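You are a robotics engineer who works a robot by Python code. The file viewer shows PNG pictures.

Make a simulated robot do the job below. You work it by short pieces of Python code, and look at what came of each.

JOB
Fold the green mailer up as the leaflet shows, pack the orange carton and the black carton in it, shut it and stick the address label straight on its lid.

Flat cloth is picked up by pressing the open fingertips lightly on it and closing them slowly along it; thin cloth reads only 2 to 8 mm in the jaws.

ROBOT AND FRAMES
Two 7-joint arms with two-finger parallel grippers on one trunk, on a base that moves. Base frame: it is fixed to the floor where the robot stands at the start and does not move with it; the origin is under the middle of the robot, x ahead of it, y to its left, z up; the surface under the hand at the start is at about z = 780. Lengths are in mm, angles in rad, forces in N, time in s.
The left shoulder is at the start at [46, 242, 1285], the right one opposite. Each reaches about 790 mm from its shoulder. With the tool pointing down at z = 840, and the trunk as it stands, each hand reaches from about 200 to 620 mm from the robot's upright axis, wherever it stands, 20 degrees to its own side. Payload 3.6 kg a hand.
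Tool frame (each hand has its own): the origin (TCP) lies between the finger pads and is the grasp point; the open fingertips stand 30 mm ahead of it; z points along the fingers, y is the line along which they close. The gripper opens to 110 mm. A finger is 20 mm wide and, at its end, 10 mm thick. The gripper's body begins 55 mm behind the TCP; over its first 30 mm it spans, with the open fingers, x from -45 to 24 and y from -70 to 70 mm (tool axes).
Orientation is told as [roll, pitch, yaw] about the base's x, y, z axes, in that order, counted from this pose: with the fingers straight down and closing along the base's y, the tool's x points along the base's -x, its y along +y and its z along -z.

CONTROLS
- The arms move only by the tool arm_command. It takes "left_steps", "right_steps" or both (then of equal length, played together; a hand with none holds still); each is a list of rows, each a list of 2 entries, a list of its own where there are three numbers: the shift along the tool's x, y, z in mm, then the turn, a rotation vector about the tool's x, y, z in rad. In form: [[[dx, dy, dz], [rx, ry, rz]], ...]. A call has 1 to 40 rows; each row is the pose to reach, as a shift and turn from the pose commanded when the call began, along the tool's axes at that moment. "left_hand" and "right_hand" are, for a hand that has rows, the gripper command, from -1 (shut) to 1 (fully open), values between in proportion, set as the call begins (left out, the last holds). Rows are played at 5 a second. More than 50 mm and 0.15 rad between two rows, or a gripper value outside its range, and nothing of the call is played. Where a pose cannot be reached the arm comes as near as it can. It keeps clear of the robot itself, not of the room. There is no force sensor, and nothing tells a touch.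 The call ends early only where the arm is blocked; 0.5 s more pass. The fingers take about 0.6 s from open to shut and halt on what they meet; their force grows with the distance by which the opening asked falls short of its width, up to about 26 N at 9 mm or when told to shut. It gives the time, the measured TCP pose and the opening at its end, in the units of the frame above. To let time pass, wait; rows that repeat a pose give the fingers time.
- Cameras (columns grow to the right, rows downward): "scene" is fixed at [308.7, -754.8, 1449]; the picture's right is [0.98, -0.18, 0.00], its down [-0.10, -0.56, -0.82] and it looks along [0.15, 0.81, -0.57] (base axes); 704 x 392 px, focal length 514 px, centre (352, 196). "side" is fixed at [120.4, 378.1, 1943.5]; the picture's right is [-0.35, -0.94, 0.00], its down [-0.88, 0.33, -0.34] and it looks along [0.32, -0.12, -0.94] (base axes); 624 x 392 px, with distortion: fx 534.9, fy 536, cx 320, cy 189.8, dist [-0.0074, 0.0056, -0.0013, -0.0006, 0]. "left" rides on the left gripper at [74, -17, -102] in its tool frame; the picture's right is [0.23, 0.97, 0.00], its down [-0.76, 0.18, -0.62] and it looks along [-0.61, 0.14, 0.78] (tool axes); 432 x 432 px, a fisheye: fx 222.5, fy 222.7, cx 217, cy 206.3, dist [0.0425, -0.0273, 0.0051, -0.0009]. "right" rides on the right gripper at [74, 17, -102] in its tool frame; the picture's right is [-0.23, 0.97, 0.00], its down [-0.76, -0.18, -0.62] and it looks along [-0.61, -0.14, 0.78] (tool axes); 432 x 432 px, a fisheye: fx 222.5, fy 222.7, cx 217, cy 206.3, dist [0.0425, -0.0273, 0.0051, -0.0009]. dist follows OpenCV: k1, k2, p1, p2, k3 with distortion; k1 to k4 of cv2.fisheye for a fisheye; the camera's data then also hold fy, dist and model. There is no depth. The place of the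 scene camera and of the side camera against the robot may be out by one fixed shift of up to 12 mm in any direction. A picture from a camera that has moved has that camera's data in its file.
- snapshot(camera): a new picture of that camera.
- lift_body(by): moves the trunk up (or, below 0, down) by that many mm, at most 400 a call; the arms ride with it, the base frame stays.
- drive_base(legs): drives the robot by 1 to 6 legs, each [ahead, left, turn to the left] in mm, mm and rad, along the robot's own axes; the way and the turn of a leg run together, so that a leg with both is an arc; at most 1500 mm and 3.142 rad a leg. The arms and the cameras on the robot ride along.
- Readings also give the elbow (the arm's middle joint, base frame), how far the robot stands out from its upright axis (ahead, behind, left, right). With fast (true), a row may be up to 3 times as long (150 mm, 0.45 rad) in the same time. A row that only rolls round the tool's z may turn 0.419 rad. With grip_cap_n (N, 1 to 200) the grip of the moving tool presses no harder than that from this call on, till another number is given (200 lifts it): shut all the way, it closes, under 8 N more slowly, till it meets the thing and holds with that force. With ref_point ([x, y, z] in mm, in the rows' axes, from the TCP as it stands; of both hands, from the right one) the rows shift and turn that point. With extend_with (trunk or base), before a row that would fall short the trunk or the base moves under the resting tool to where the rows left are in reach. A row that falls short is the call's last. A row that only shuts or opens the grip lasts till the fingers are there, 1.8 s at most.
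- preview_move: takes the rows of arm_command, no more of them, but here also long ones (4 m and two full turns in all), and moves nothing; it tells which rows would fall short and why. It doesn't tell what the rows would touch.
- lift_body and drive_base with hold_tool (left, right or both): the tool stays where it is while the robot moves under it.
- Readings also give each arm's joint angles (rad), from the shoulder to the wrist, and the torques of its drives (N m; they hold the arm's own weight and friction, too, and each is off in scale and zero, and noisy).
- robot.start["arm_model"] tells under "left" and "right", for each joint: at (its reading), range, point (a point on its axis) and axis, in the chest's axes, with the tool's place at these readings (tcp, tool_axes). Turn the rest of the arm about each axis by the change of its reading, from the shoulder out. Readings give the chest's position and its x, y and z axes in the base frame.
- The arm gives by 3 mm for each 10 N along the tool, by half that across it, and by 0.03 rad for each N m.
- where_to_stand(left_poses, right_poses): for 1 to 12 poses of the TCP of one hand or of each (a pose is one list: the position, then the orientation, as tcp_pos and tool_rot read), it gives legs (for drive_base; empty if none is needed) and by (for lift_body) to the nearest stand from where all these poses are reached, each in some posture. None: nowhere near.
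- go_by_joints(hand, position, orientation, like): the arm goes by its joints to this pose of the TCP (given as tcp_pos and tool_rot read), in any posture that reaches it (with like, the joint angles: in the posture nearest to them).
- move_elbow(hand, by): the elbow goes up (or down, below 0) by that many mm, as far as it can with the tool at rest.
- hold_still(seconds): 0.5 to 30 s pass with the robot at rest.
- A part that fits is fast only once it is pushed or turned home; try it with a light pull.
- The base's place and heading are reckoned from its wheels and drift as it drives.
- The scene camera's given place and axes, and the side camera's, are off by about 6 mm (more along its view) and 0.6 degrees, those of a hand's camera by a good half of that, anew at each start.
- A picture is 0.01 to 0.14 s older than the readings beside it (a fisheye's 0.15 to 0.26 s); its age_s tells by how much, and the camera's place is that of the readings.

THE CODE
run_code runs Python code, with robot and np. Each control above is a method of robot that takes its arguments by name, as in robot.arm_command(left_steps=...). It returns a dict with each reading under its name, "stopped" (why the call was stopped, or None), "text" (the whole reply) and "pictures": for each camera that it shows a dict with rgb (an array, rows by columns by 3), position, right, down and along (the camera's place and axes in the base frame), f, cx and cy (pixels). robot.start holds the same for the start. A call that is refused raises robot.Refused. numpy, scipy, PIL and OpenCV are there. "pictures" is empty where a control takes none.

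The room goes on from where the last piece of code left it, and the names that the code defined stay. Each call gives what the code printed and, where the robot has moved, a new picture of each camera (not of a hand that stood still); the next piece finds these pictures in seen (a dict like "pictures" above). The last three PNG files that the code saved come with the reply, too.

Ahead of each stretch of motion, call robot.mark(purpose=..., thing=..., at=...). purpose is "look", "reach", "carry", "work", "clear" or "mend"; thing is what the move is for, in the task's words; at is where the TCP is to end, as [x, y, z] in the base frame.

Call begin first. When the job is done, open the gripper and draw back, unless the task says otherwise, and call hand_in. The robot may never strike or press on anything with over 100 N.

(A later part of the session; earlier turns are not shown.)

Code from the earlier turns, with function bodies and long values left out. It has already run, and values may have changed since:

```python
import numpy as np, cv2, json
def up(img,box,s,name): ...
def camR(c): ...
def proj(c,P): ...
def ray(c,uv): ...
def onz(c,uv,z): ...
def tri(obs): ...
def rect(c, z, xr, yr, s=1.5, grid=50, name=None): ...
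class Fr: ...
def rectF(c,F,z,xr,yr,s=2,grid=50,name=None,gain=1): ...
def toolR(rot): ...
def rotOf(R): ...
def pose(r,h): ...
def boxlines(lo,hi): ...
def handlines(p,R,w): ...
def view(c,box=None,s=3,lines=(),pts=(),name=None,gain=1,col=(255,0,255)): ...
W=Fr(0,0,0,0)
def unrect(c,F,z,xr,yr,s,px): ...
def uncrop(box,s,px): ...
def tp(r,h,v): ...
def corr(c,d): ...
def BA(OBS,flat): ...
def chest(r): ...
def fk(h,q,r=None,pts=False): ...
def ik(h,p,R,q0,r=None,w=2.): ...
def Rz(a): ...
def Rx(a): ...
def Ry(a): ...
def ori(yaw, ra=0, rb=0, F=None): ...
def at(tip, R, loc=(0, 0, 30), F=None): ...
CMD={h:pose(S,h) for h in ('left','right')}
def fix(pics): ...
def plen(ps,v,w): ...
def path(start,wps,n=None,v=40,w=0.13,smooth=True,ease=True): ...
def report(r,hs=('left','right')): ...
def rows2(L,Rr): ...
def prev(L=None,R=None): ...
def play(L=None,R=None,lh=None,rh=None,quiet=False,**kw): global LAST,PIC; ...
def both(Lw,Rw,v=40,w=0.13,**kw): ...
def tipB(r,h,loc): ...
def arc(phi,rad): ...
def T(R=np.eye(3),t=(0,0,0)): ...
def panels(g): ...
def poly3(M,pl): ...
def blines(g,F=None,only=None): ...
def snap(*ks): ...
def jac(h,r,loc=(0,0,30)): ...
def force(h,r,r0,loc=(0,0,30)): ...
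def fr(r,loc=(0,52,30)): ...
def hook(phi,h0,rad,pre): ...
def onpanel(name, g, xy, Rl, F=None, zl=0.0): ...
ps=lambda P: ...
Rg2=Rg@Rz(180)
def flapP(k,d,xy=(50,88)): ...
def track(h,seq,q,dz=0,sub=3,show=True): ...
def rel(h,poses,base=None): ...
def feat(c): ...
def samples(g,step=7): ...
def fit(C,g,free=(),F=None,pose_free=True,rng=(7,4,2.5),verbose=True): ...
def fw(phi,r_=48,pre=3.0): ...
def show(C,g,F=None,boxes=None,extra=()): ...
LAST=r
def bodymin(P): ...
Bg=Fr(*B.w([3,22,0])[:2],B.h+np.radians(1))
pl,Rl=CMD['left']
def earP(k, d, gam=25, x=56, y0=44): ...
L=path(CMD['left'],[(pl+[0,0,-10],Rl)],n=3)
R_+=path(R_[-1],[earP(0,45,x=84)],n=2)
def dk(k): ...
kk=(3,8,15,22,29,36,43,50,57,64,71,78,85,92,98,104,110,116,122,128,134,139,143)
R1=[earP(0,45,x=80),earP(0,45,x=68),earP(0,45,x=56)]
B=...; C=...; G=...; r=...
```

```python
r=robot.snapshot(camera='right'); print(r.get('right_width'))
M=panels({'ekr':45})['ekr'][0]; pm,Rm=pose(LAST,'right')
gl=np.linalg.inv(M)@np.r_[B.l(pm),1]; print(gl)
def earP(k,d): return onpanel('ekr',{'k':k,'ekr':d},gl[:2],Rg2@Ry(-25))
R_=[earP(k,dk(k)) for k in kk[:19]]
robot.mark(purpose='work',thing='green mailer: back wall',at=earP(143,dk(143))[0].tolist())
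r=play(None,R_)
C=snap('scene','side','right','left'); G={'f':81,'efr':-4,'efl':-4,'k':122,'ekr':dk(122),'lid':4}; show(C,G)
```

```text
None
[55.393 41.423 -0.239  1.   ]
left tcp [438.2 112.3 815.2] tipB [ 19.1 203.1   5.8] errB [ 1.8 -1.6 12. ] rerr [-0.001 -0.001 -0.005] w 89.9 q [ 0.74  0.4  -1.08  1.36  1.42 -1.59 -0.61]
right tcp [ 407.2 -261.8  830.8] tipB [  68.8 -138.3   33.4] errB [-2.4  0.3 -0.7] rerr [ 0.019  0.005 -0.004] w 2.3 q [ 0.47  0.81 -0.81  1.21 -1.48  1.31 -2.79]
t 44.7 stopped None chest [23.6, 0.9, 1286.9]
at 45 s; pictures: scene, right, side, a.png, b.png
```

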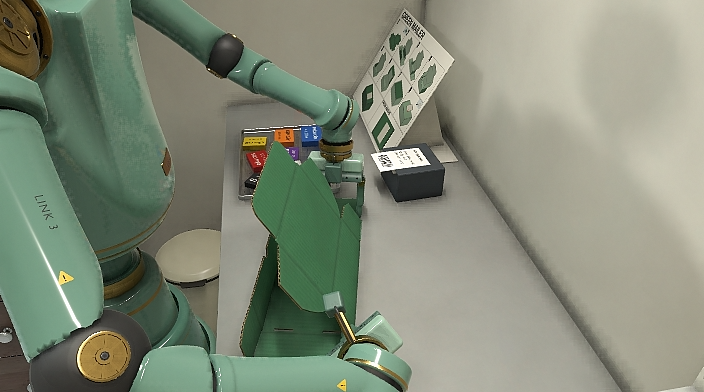

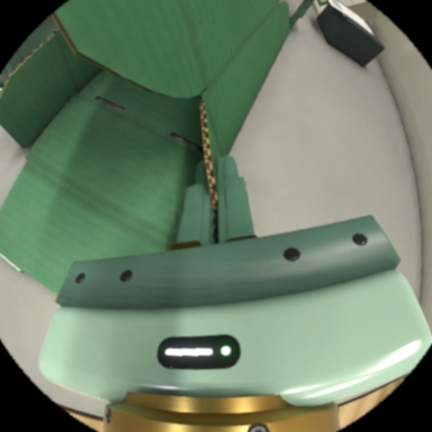

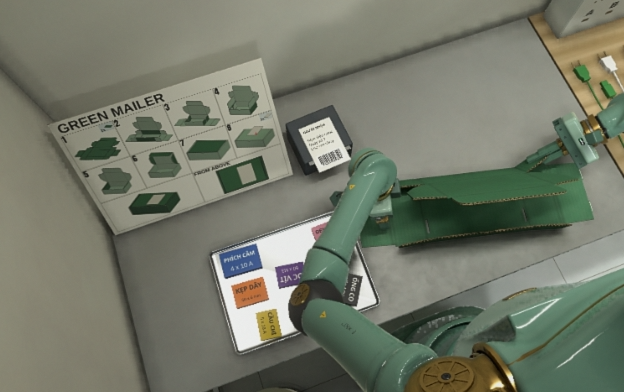

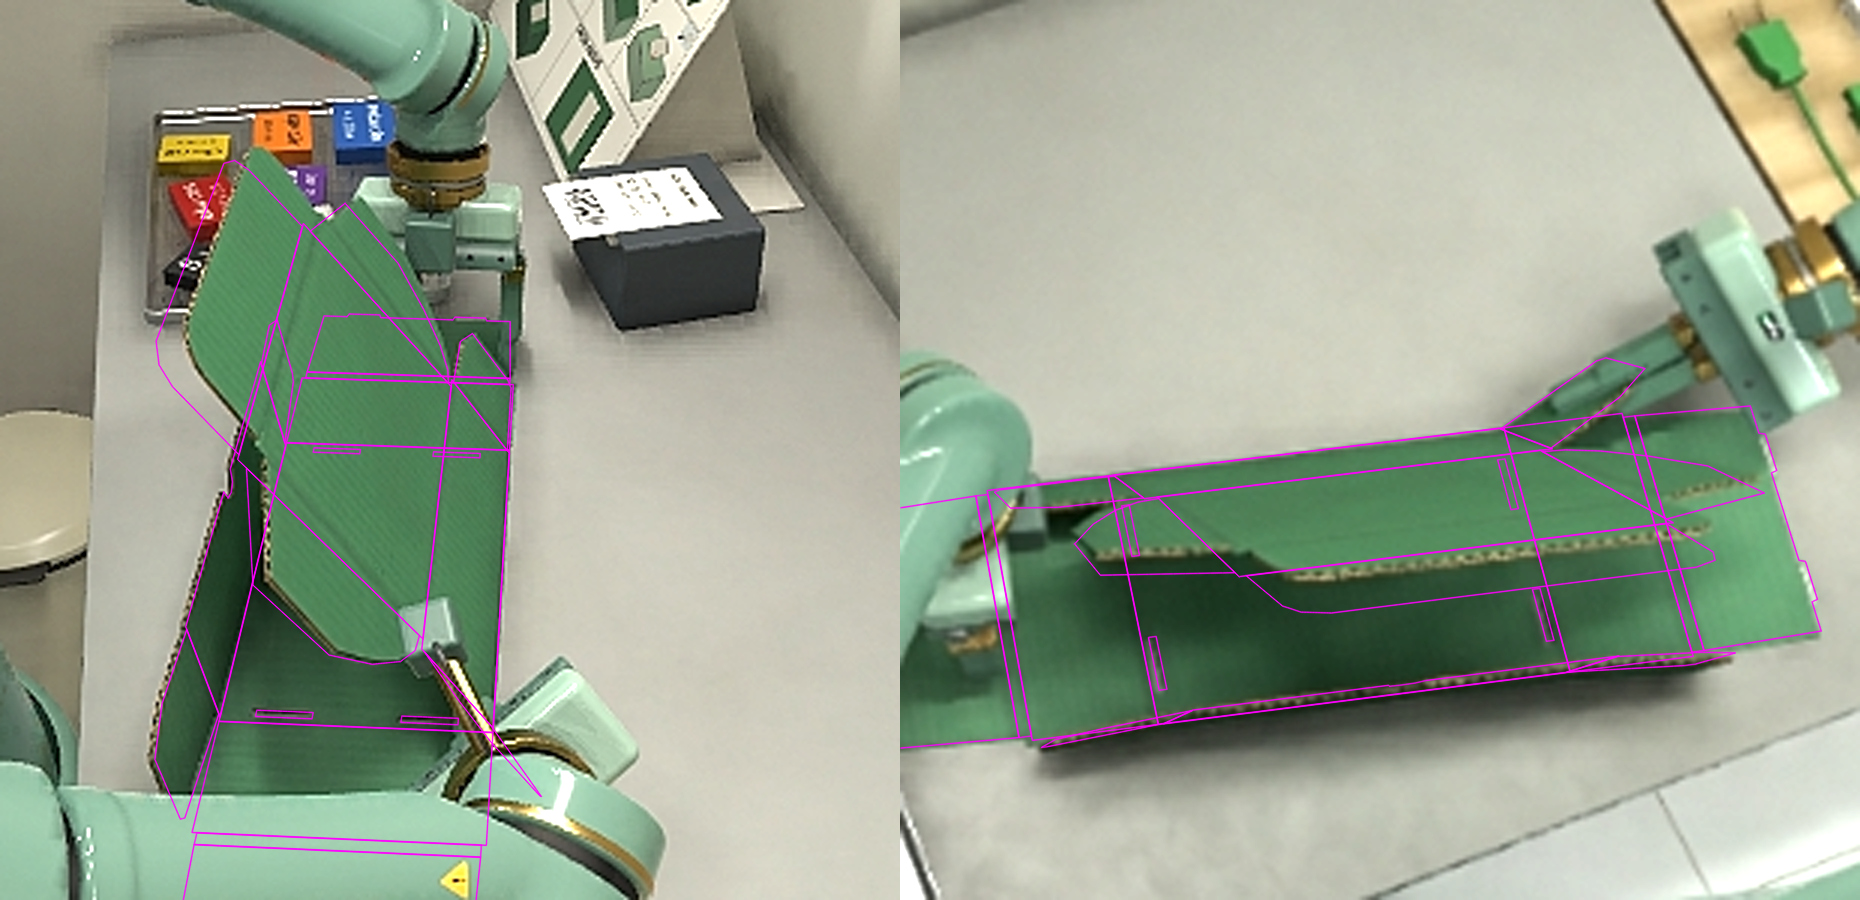

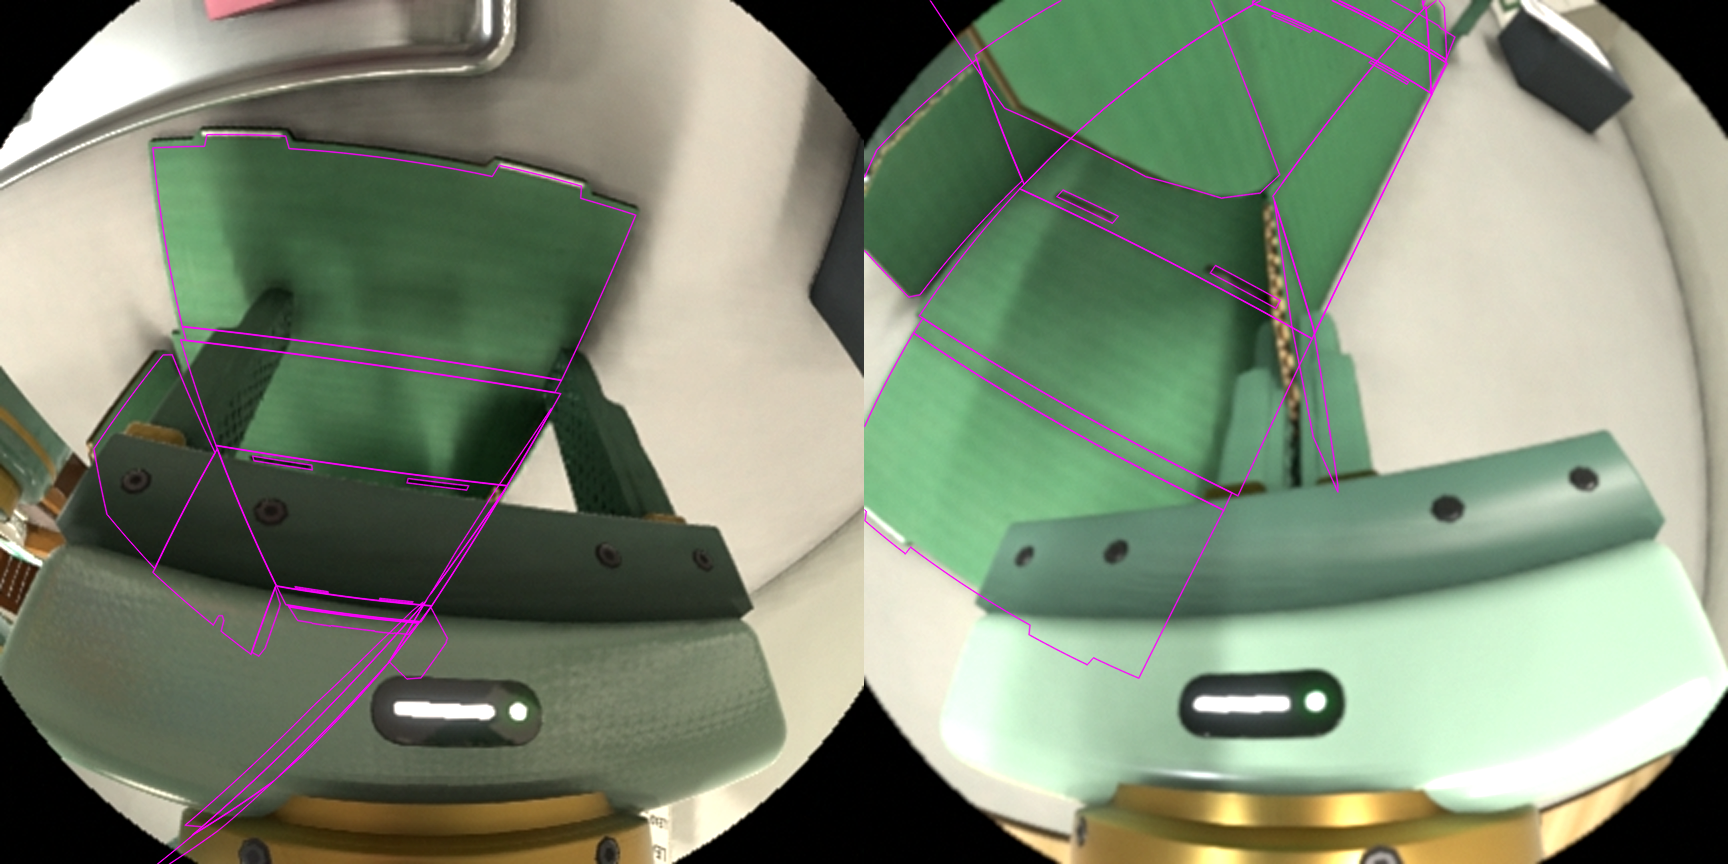

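```python
def dk(k): return float(np.interp(k,[0,35,60,90,120,146,152],[45,32,17,-3,-28,-50,-53]))
R_=[earP(k,dk(k)) for k in (128,134,139,143,147)]
if prev(None,R_):
    r=play(None,R_)
    C=snap('scene','side','right','left'); G={'f':81,'efr':-4,'efl':-4,'k':144,'ekr':dk(147),'lid':1}
    B2,G2=fit({k:C[k] for k in ('scene','side')},G,['k'],pose_free=False); show(C,G2)
```

```text
preview: every row is in reach
left tcp [438.1 113.  814.6] tipB [ 18.8 203.8   5.2] errB [ 1.6 -1.  11.4] rerr [-0.    -0.001 -0.008] w 89.9 q [ 0.73  0.4  -1.08  1.35  1.42 -1.59 -0.62]
right tcp [ 399.4 -248.7  840.1] tipB [  61.8 -133.8   35.8] errB [-0.1 -1.6 -0.1] rerr [ 0.01   0.019 -0.007] w 3.1 q [ 0.46  0.92 -0.89  1.59 -1.9   1.06 -2.6 ]
t 46.1 stopped None chest [23.7, -1.5, 1288.0]
fit [372.2 -87.1] -13.01 shift [-0.  0.] {'k': np.float64(141.3)} rms 0.9 {'base': 46, 'k': 45, 'efr': 2, 'ekl': 14, 'sl': 15, 'il': 8, 'sr': 3, 'tuck': 45, 'dl': 8, 'dr': 1, 'ekr': 8, 'ir': 6}
at 46 s; pictures: scene, right, side, a.png, b.png
```

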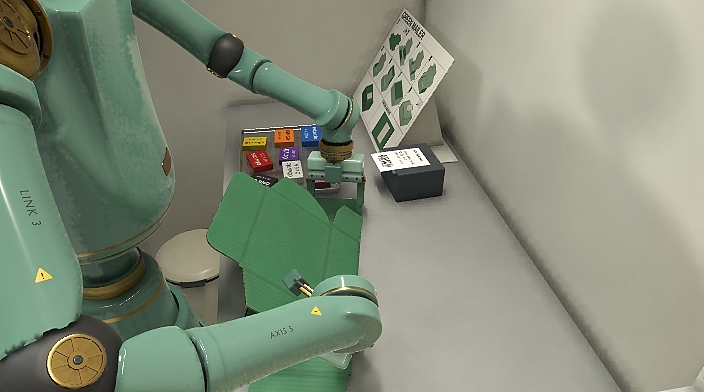

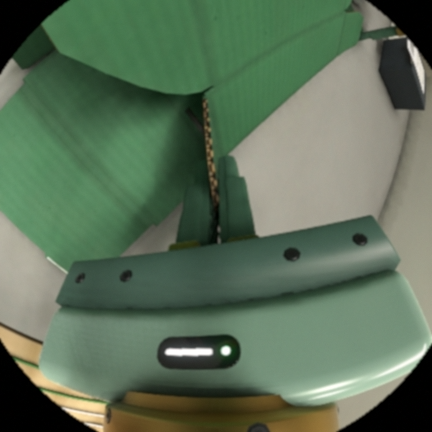

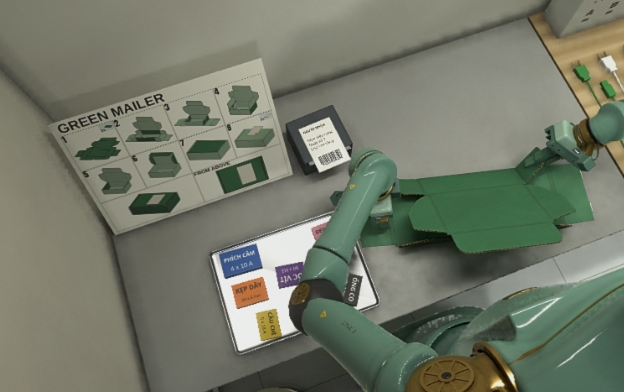

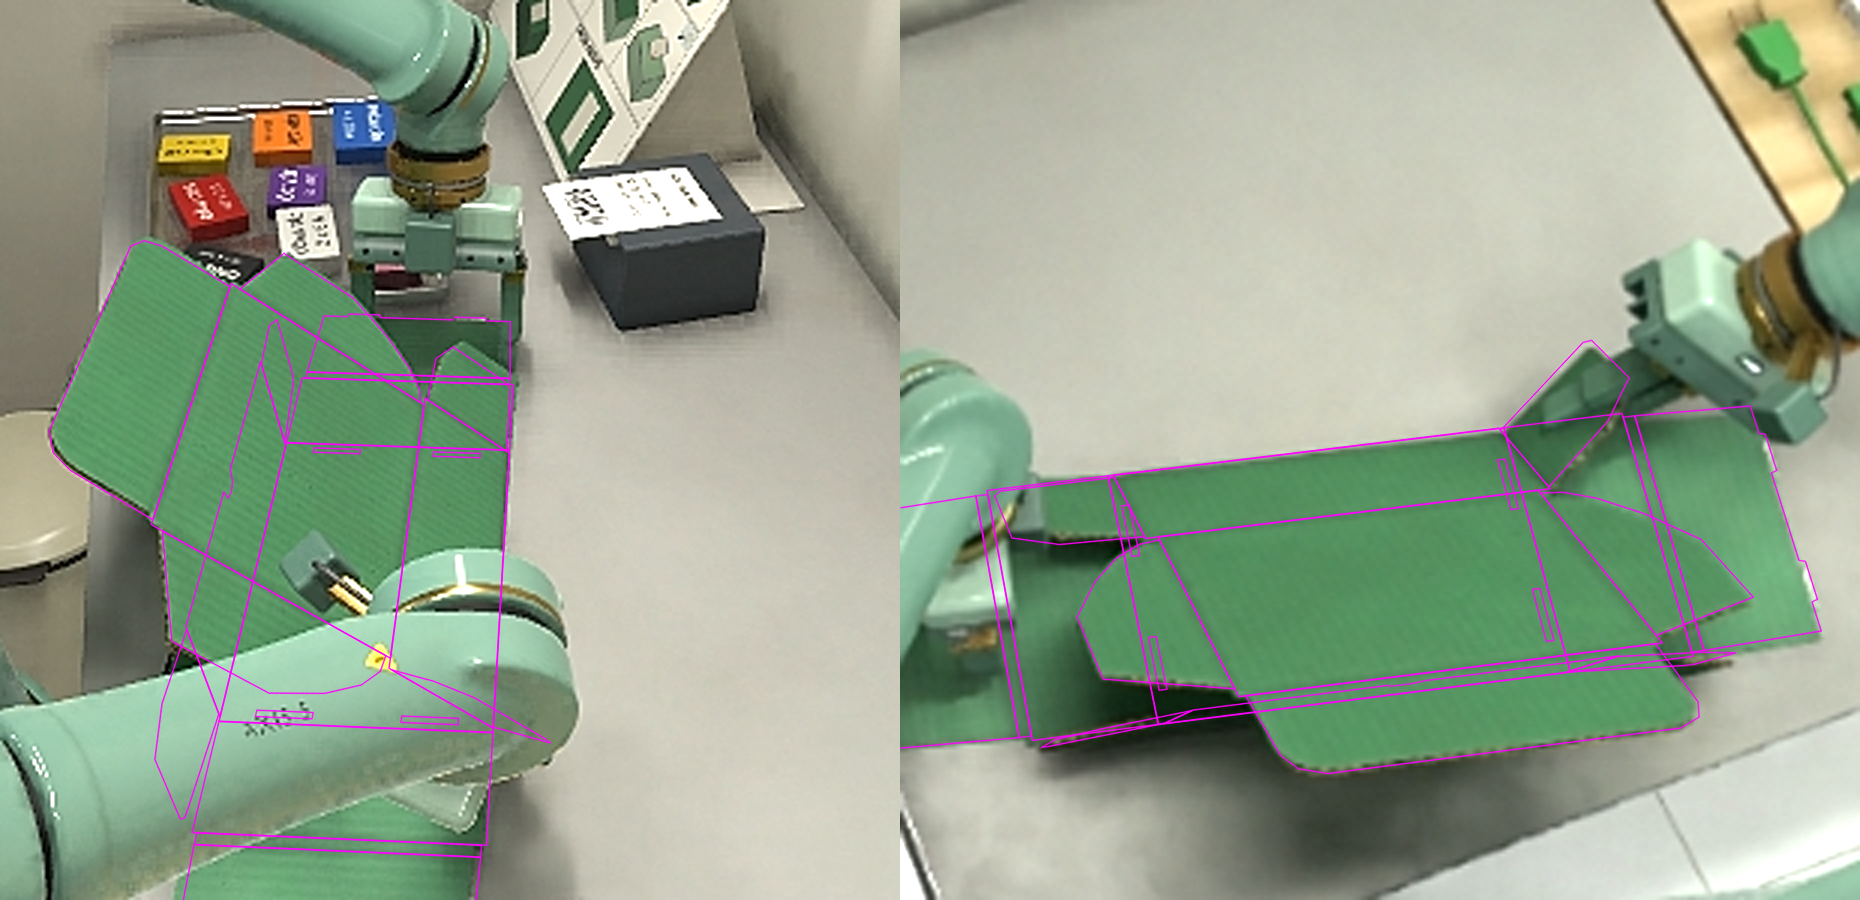

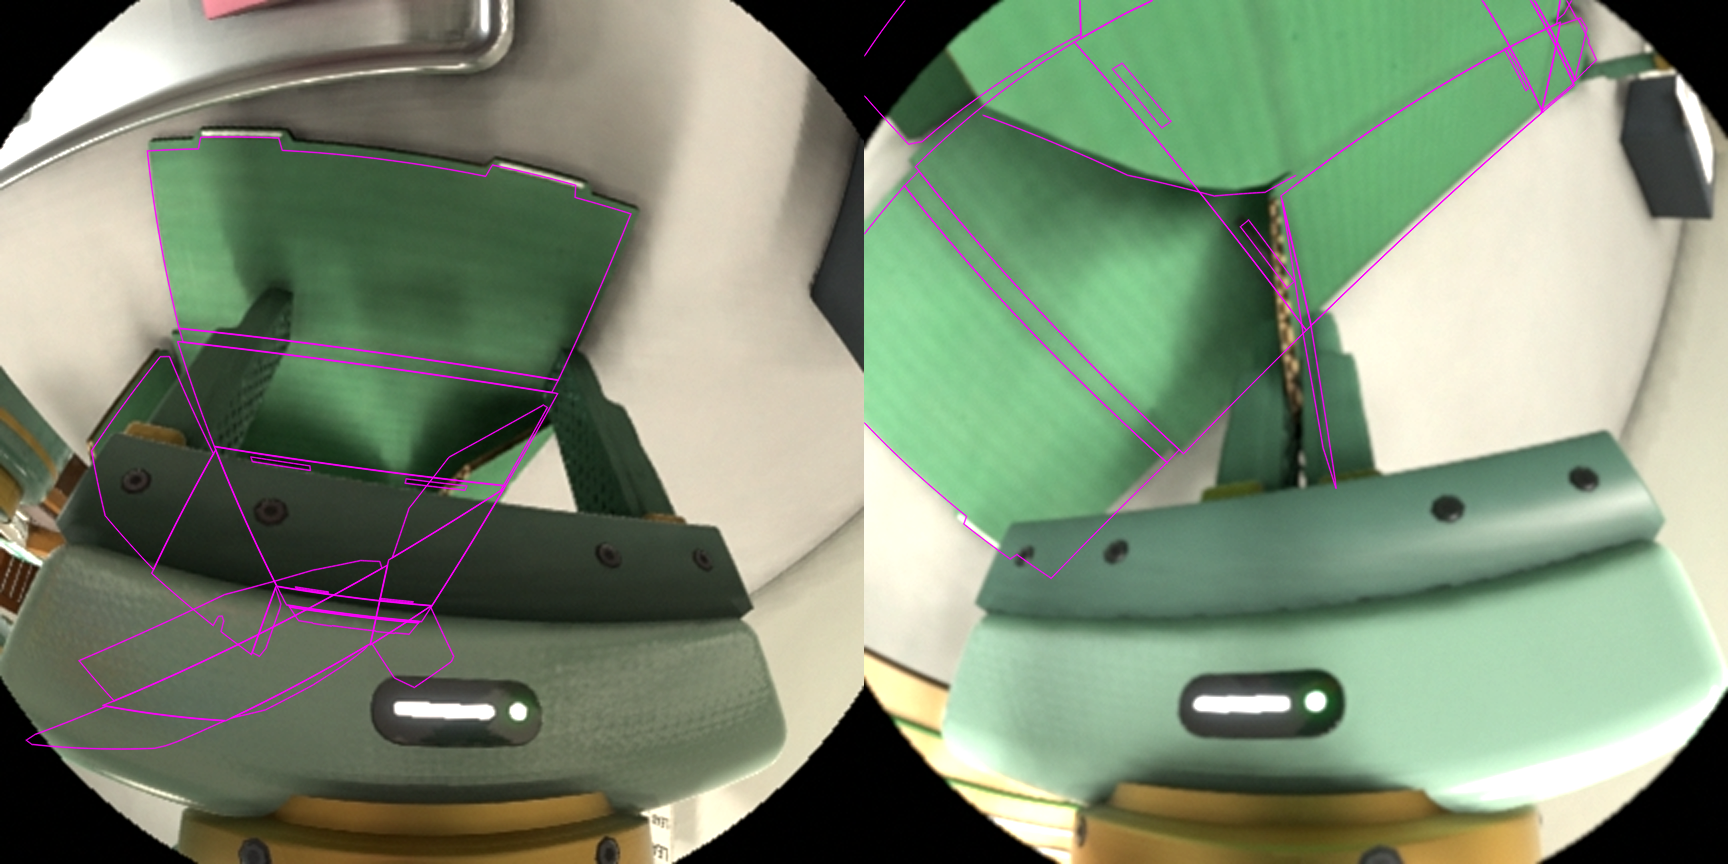

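```python
def pushed(k,mm):
    p,R=earP(k,dk(k)); n=B.R@np.array([-np.sin(np.radians(k)),0,np.cos(np.radians(k))]); return p+n*mm,R
R_=[pushed(150,2),pushed(152,3.5)]
if prev(None,R_):
    r=play(None,R_)
    C=snap('scene','side','left'); G2['k']=145
    B2,G2=fit({k:C[k] for k in ('scene','side')},G2,['k'],pose_free=False); show(C,G2)
```

```text
preview: every row is in reach
left tcp [438.1 113.  814.6] tipB [ 18.8 203.8   5.2] errB [ 1.6 -1.  11.4] rerr [ 0.002 -0.001 -0.008] w 89.9 q [ 0.73  0.4  -1.08  1.35  1.42 -1.59 -0.62]
right tcp [ 396.4 -246.3  839.8] tipB [  60.2 -132.8   35. ] errB [ 2.4 -1.8  2.6] rerr [ 0.02   0.015 -0.011] w 3.2 q [ 0.44  0.94 -0.89  1.66 -1.99  0.99 -2.53]
t 47.7 stopped None chest [23.7, -1.6, 1288.1]
fit [372.2 -87.1] -13.02 shift [-0.  0.] {'k': np.float64(146.0)} rms 1.05 {'base': 47, 'k': 45, 'ekl': 10, 'sl': 14, 'il': 10, 'sr': 5, 'lid': 1, 'tuck': 51, 'dl': 7, 'dr': 1, 'efr': 2, 'ekr': 9, 'ir': 3}
at 48 s; pictures: scene, right, side, a.png, b.png
```

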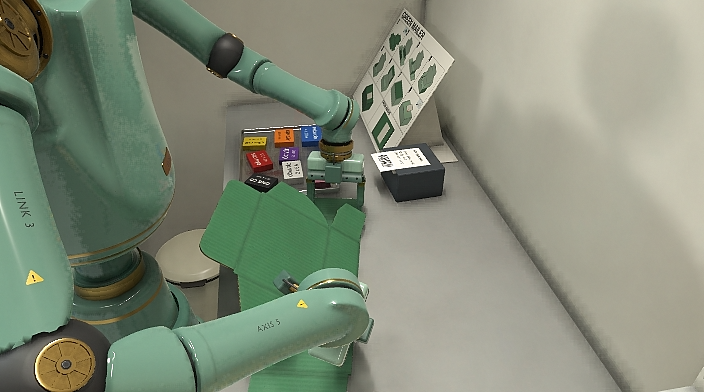

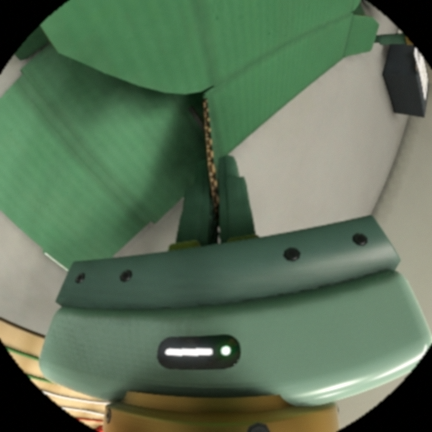

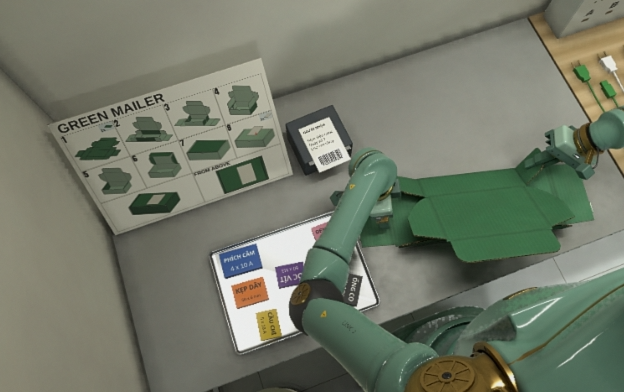

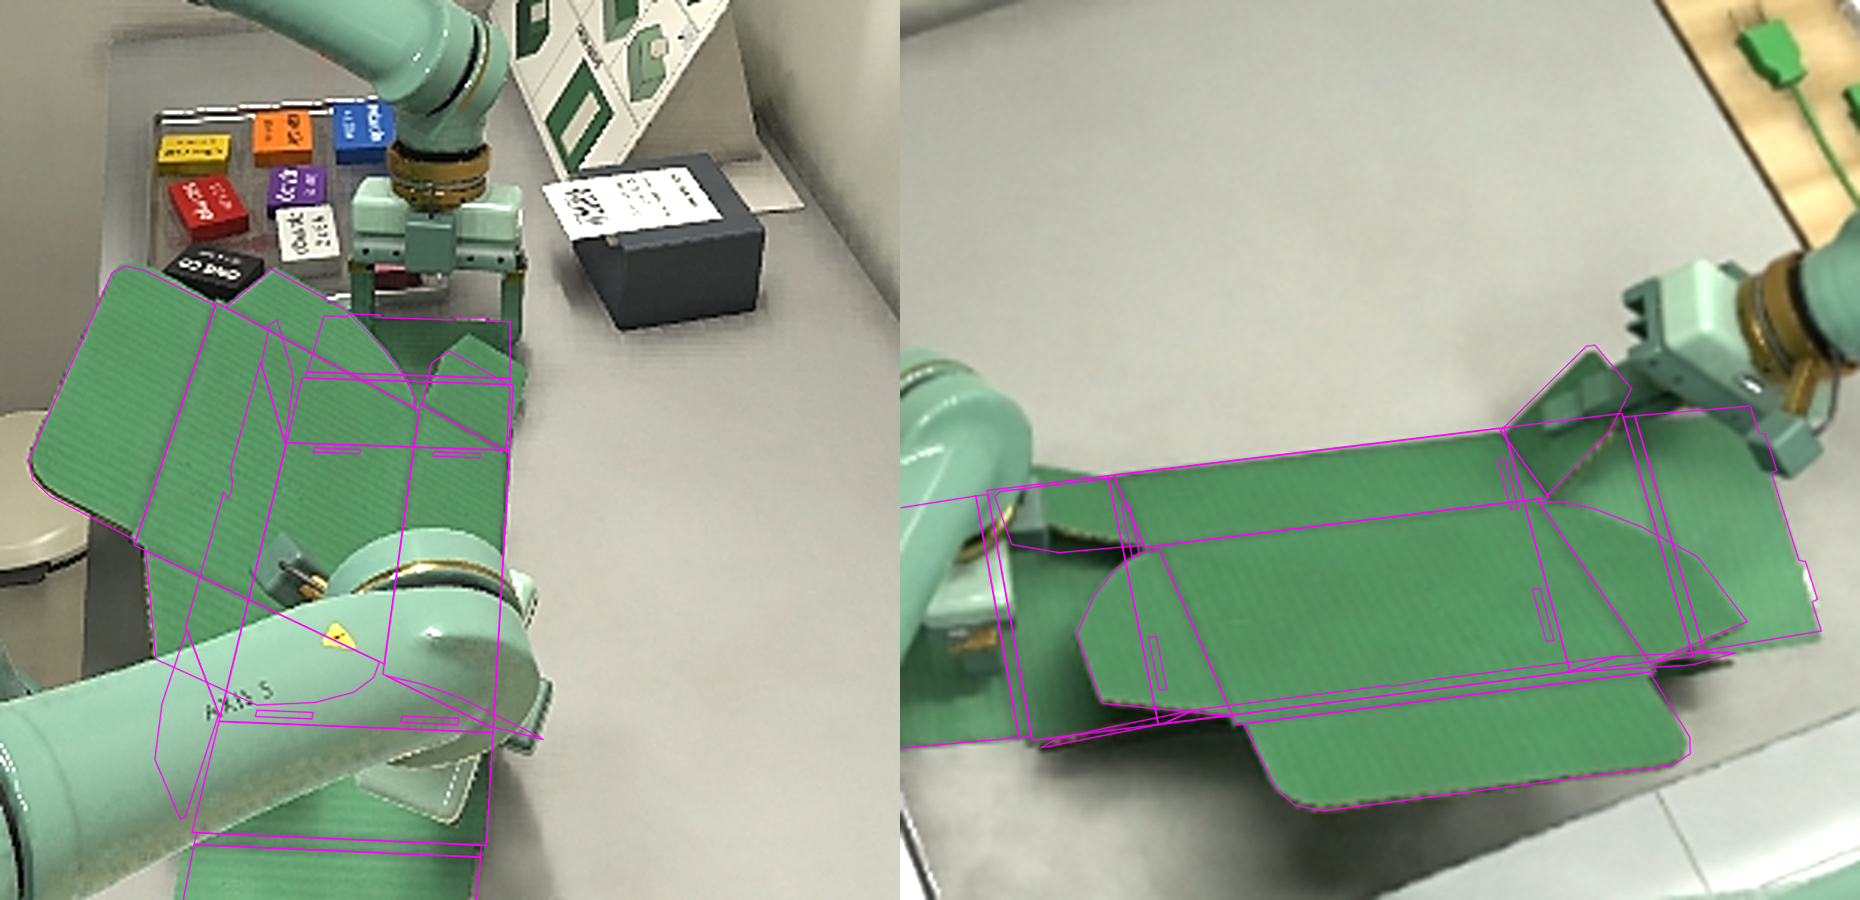

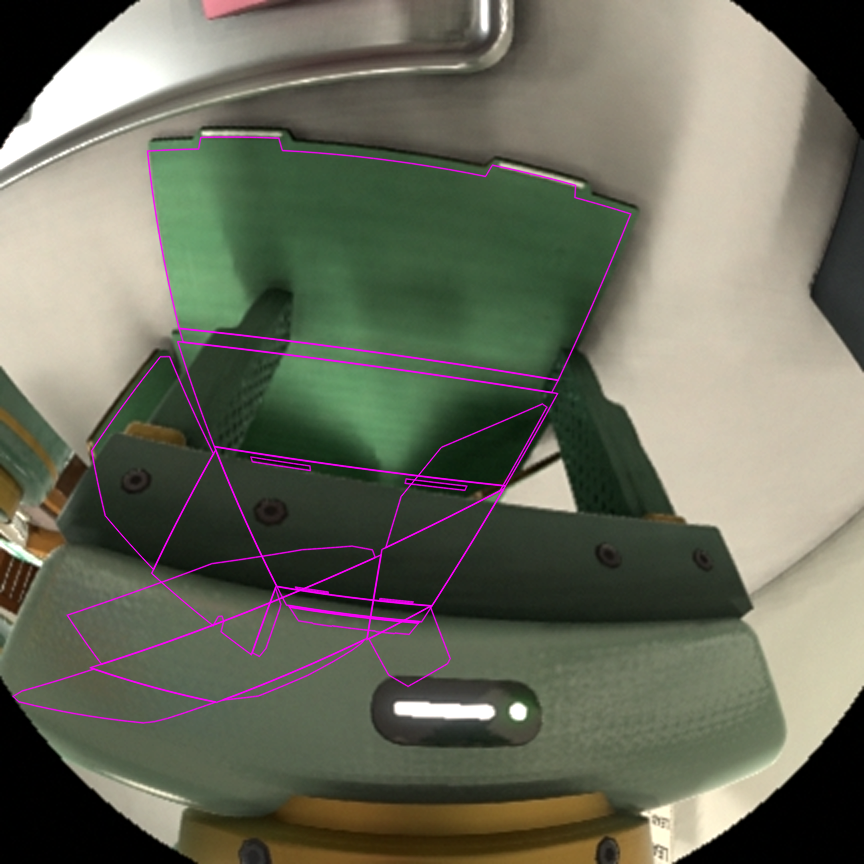

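```python
ret=[(146,-50),(140,-45),(133,-39),(126,-33),(119,-27),(112,-22),(105,-16),(98,-10),(92,-5),(86,0)]
R_=[earP(k,d) for k,d in ret]
if prev(None,R_):
    r=play(None,R_)
    C=snap('scene','side','left','right'); G={'f':81,'efr':-4,'efl':-4,'k':85,'ekr':0,'lid':0,'ekl':-4}
    B2,G2=fit(C,G,['k','ekl']); show(C,G2,B2)
```

```text
preview: every row is in reach
Traceback (most recent call last):
  File "code44", line 5, in <module>
    r=play(None,R_)
  File "code8", line 34, in play
    r=robot.arm_command(**k,**kw); LAST=r; LOG.append(r)
Refused: row 3 steps farther than a row can; nothing moved
at 49 s; pictures: scene, side
```

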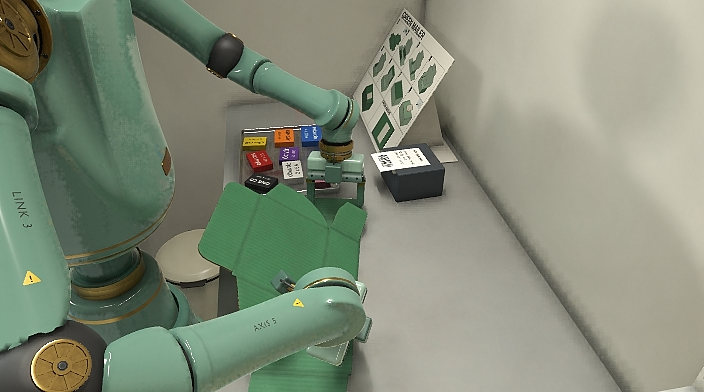

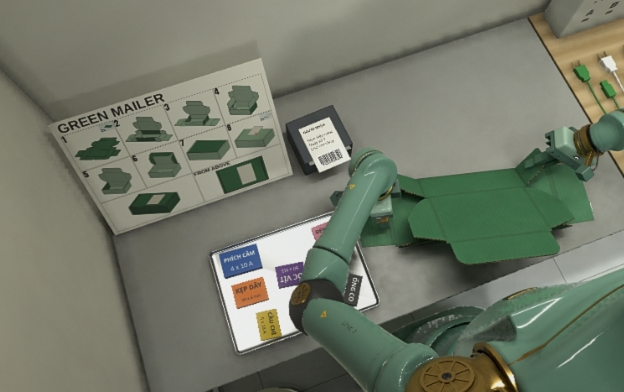

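```python
R_=path(CMD['right'],R_,w=0.14); print(len(R_))
r=play(None,R_)
C=snap('scene','side','left','right'); G={'f':81,'efr':-4,'efl':-4,'k':85,'ekr':0,'lid':0,'ekl':-4}
B2,G2=fit(C,G,['k','ekl']); show(C,G2,B2)
```

```text
12
left tcp [438.3 113.1 814.6] tipB [ 19.  203.9   5.2] errB [ 1.7 -0.8 11.4] rerr [-0.001 -0.001 -0.005] w 89.9 q [ 0.73  0.4  -1.08  1.35  1.42 -1.59 -0.62]
right tcp [ 408.7 -270.   822.2] tipB [  75.8 -142.7   29.6] errB [-0.6 -0.1 -0.9] rerr [ 0.003 -0.001  0.001] w 2.3 q [ 0.37  0.75 -0.71  1.07 -1.26  1.31 -2.27]
t 51.9 stopped None chest [23.2, -1.0, 1288.1]
fit [371.8 -87.5] -13.17 shift [-0.3 -0.5] {'k': np.float64(86.7), 'ekl': np.float64(-8.7)} rms 1.33 {'base': 8, 'f': 35, 'k': 19, 'efr': 12, 'efl': 24, 'ekl': 20, 'ekr': 10, 'il': 22, 'sr': 3, 'lid': 22, 'tuck': 45, 'dl': 31, 'dr': 28, 'ir': 6}
at 52 s; pictures: scene, right, side, a.png, b.png
```

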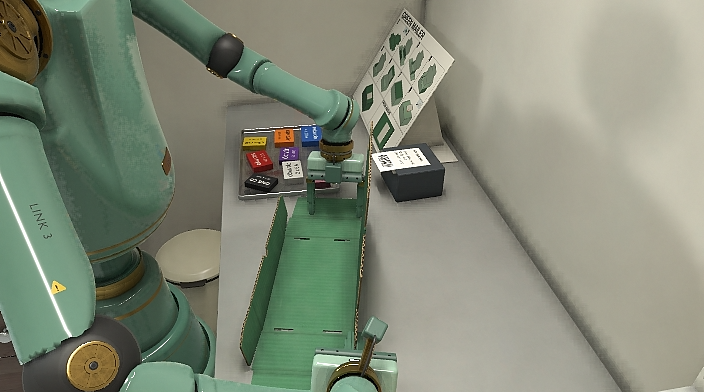

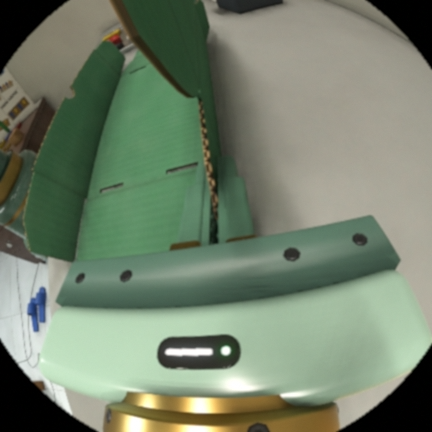

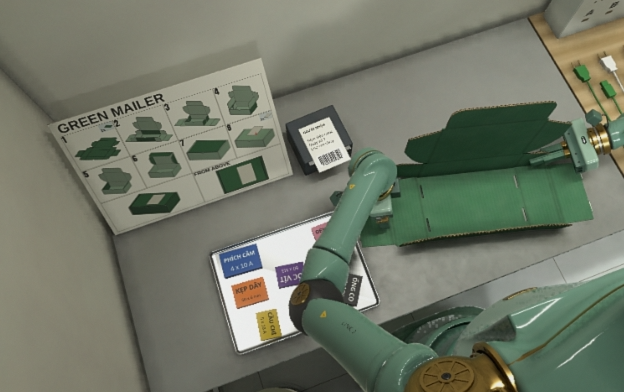

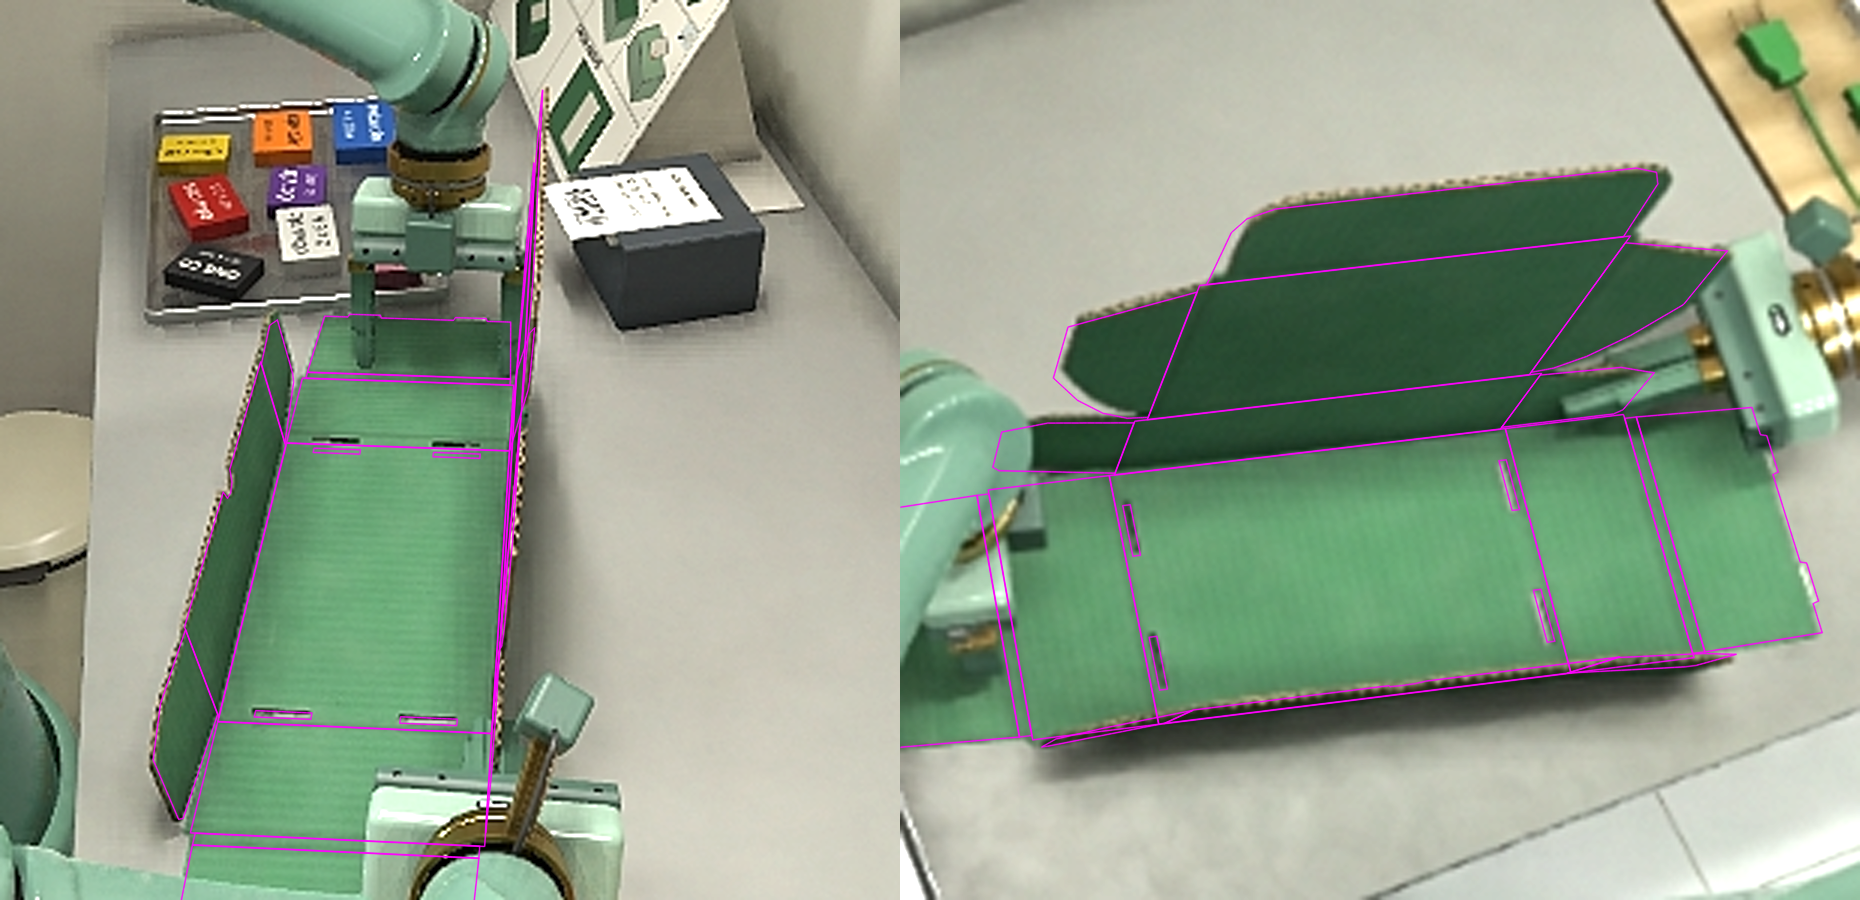

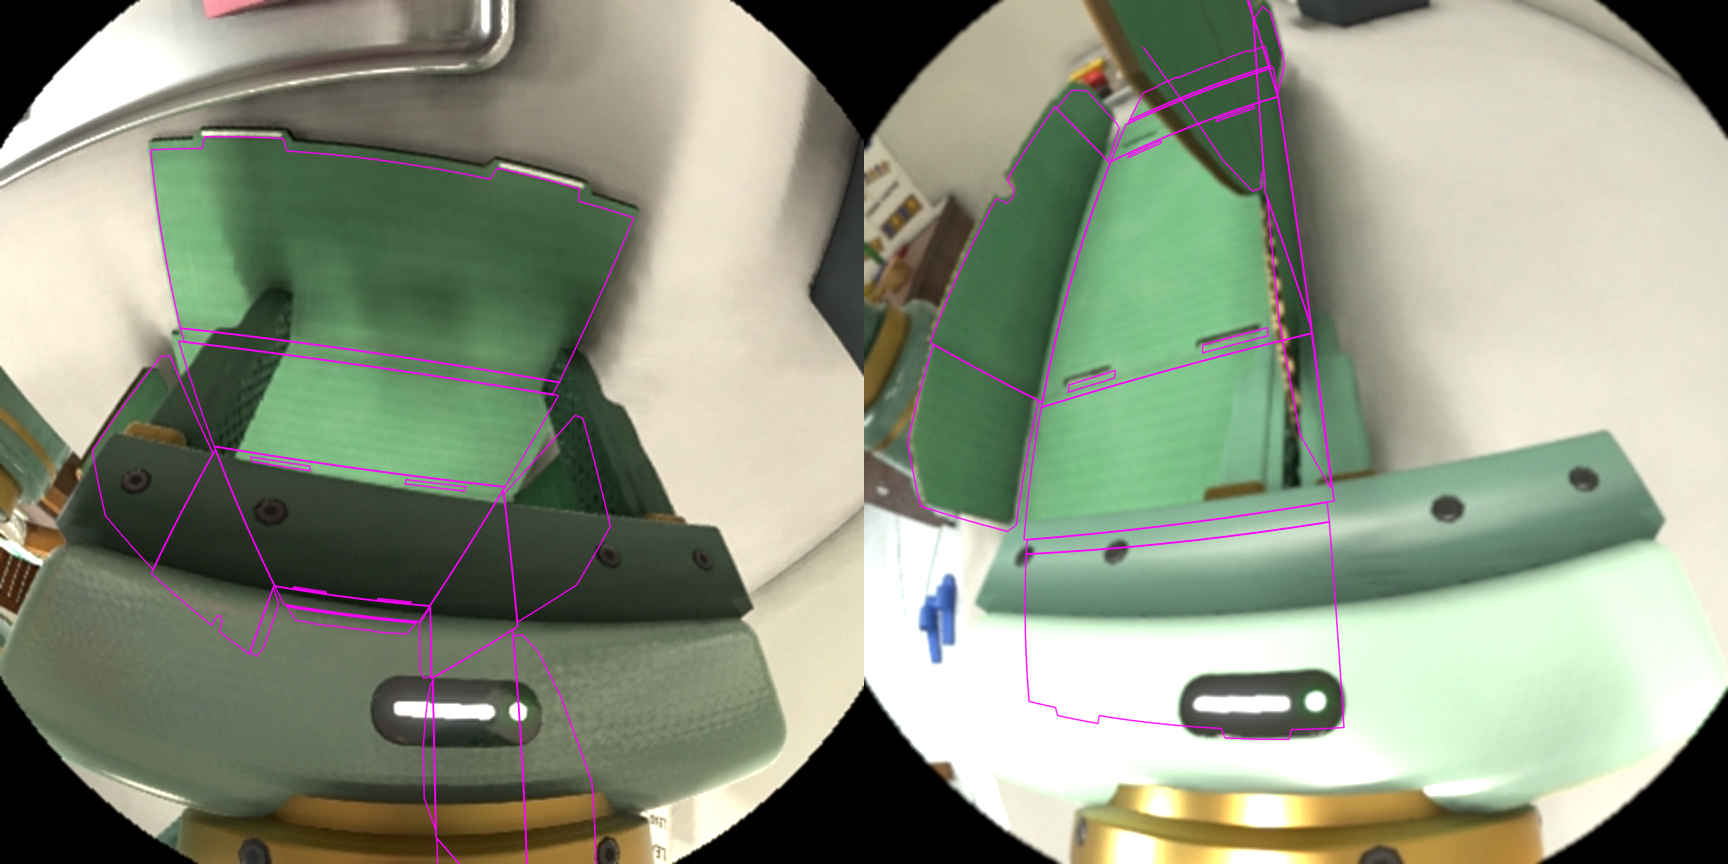

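```python
B=Fr(371.8,-86.5,np.radians(-13.1),780.)
def side_ori(s,pitch,az=0):
    # tool points inwards (s=+1: towards +b, for the right hand), pitched down, camera up; az turns it towards +a
    z=np.array([0,s*np.cos(np.radians(pitch)),-np.sin(np.radians(pitch))]); x=np.array([0,s*np.sin(np.radians(pitch)),np.cos(np.radians(pitch))])
    return B.R@Rz(-s*az)@np.stack([x,np.cross(z,x),z],1)
RS=side_ori(1,27)
def earpt(d,sa,sb,r_=47,z=30,ah=75.5,off=1.5):
    c,s=np.cos(np.radians(d)),np.sin(np.radians(d))
    return (sa*(ah-r_*s+off*c), sb*(114.5+r_*c+off*s), z)
def bk(d): return at(earpt(d,1,-1),RS,(10,40+np.interp(d,[80,105],[0,8]),30))
R_=[CMD['right']]+path(CMD['right'],[bk(-5)],n=2,ease=False)+[bk(d) for d in (18,40,62,84,105,123,137,146)]
robot.mark(purpose='work',thing='green mailer: right ear of the back wall',at=R_[-1][0].tolist())
if prev(None,R_):
    r=play(None,R_,rh=80)
    C=snap('scene','side','right'); G={'f':81,'efr':-4,'efl':-4,'k':82,'ekr':146,'lid':0,'ekl':-6}
    B2,G2=fit({k:C[k] for k in ('scene','side')},G,['k']); show(C,G2,B2)
```

```text
preview: every row is in reach
left tcp [438.3 113.  814.6] tipB [ 19.2 203.3   5.2] errB [ 1.8 -0.9 11.4] rerr [-0.001 -0.001 -0.005] w 89.9 q [ 0.73  0.4  -1.08  1.35  1.42 -1.59 -0.62]
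right tcp [ 346.8 -191.2  814.9] tipB [ -0.4 -80.7  21.7] errB [-0.6  0.   0.2] rerr [ 0.015 -0.006 -0.005] w 79.3 q [ 0.13  0.77 -0.7   1.48 -1.28  0.91 -2.06]
t 54.9 stopped None chest [23.5, -1.1, 1288.1]
fit [373.2 -86.3] -12.8 shift [1.3 0.5] {'k': np.float64(80.6)} rms 1.32 {'base': 2, 'f': 22, 'k': 13, 'efr': 10, 'efl': 14, 'ekr': 11, 'il': 13, 'tuck': 9, 'dl': 5, 'ir': 3}
at 55 s; pictures: scene, right, side, a.png, b.png
```

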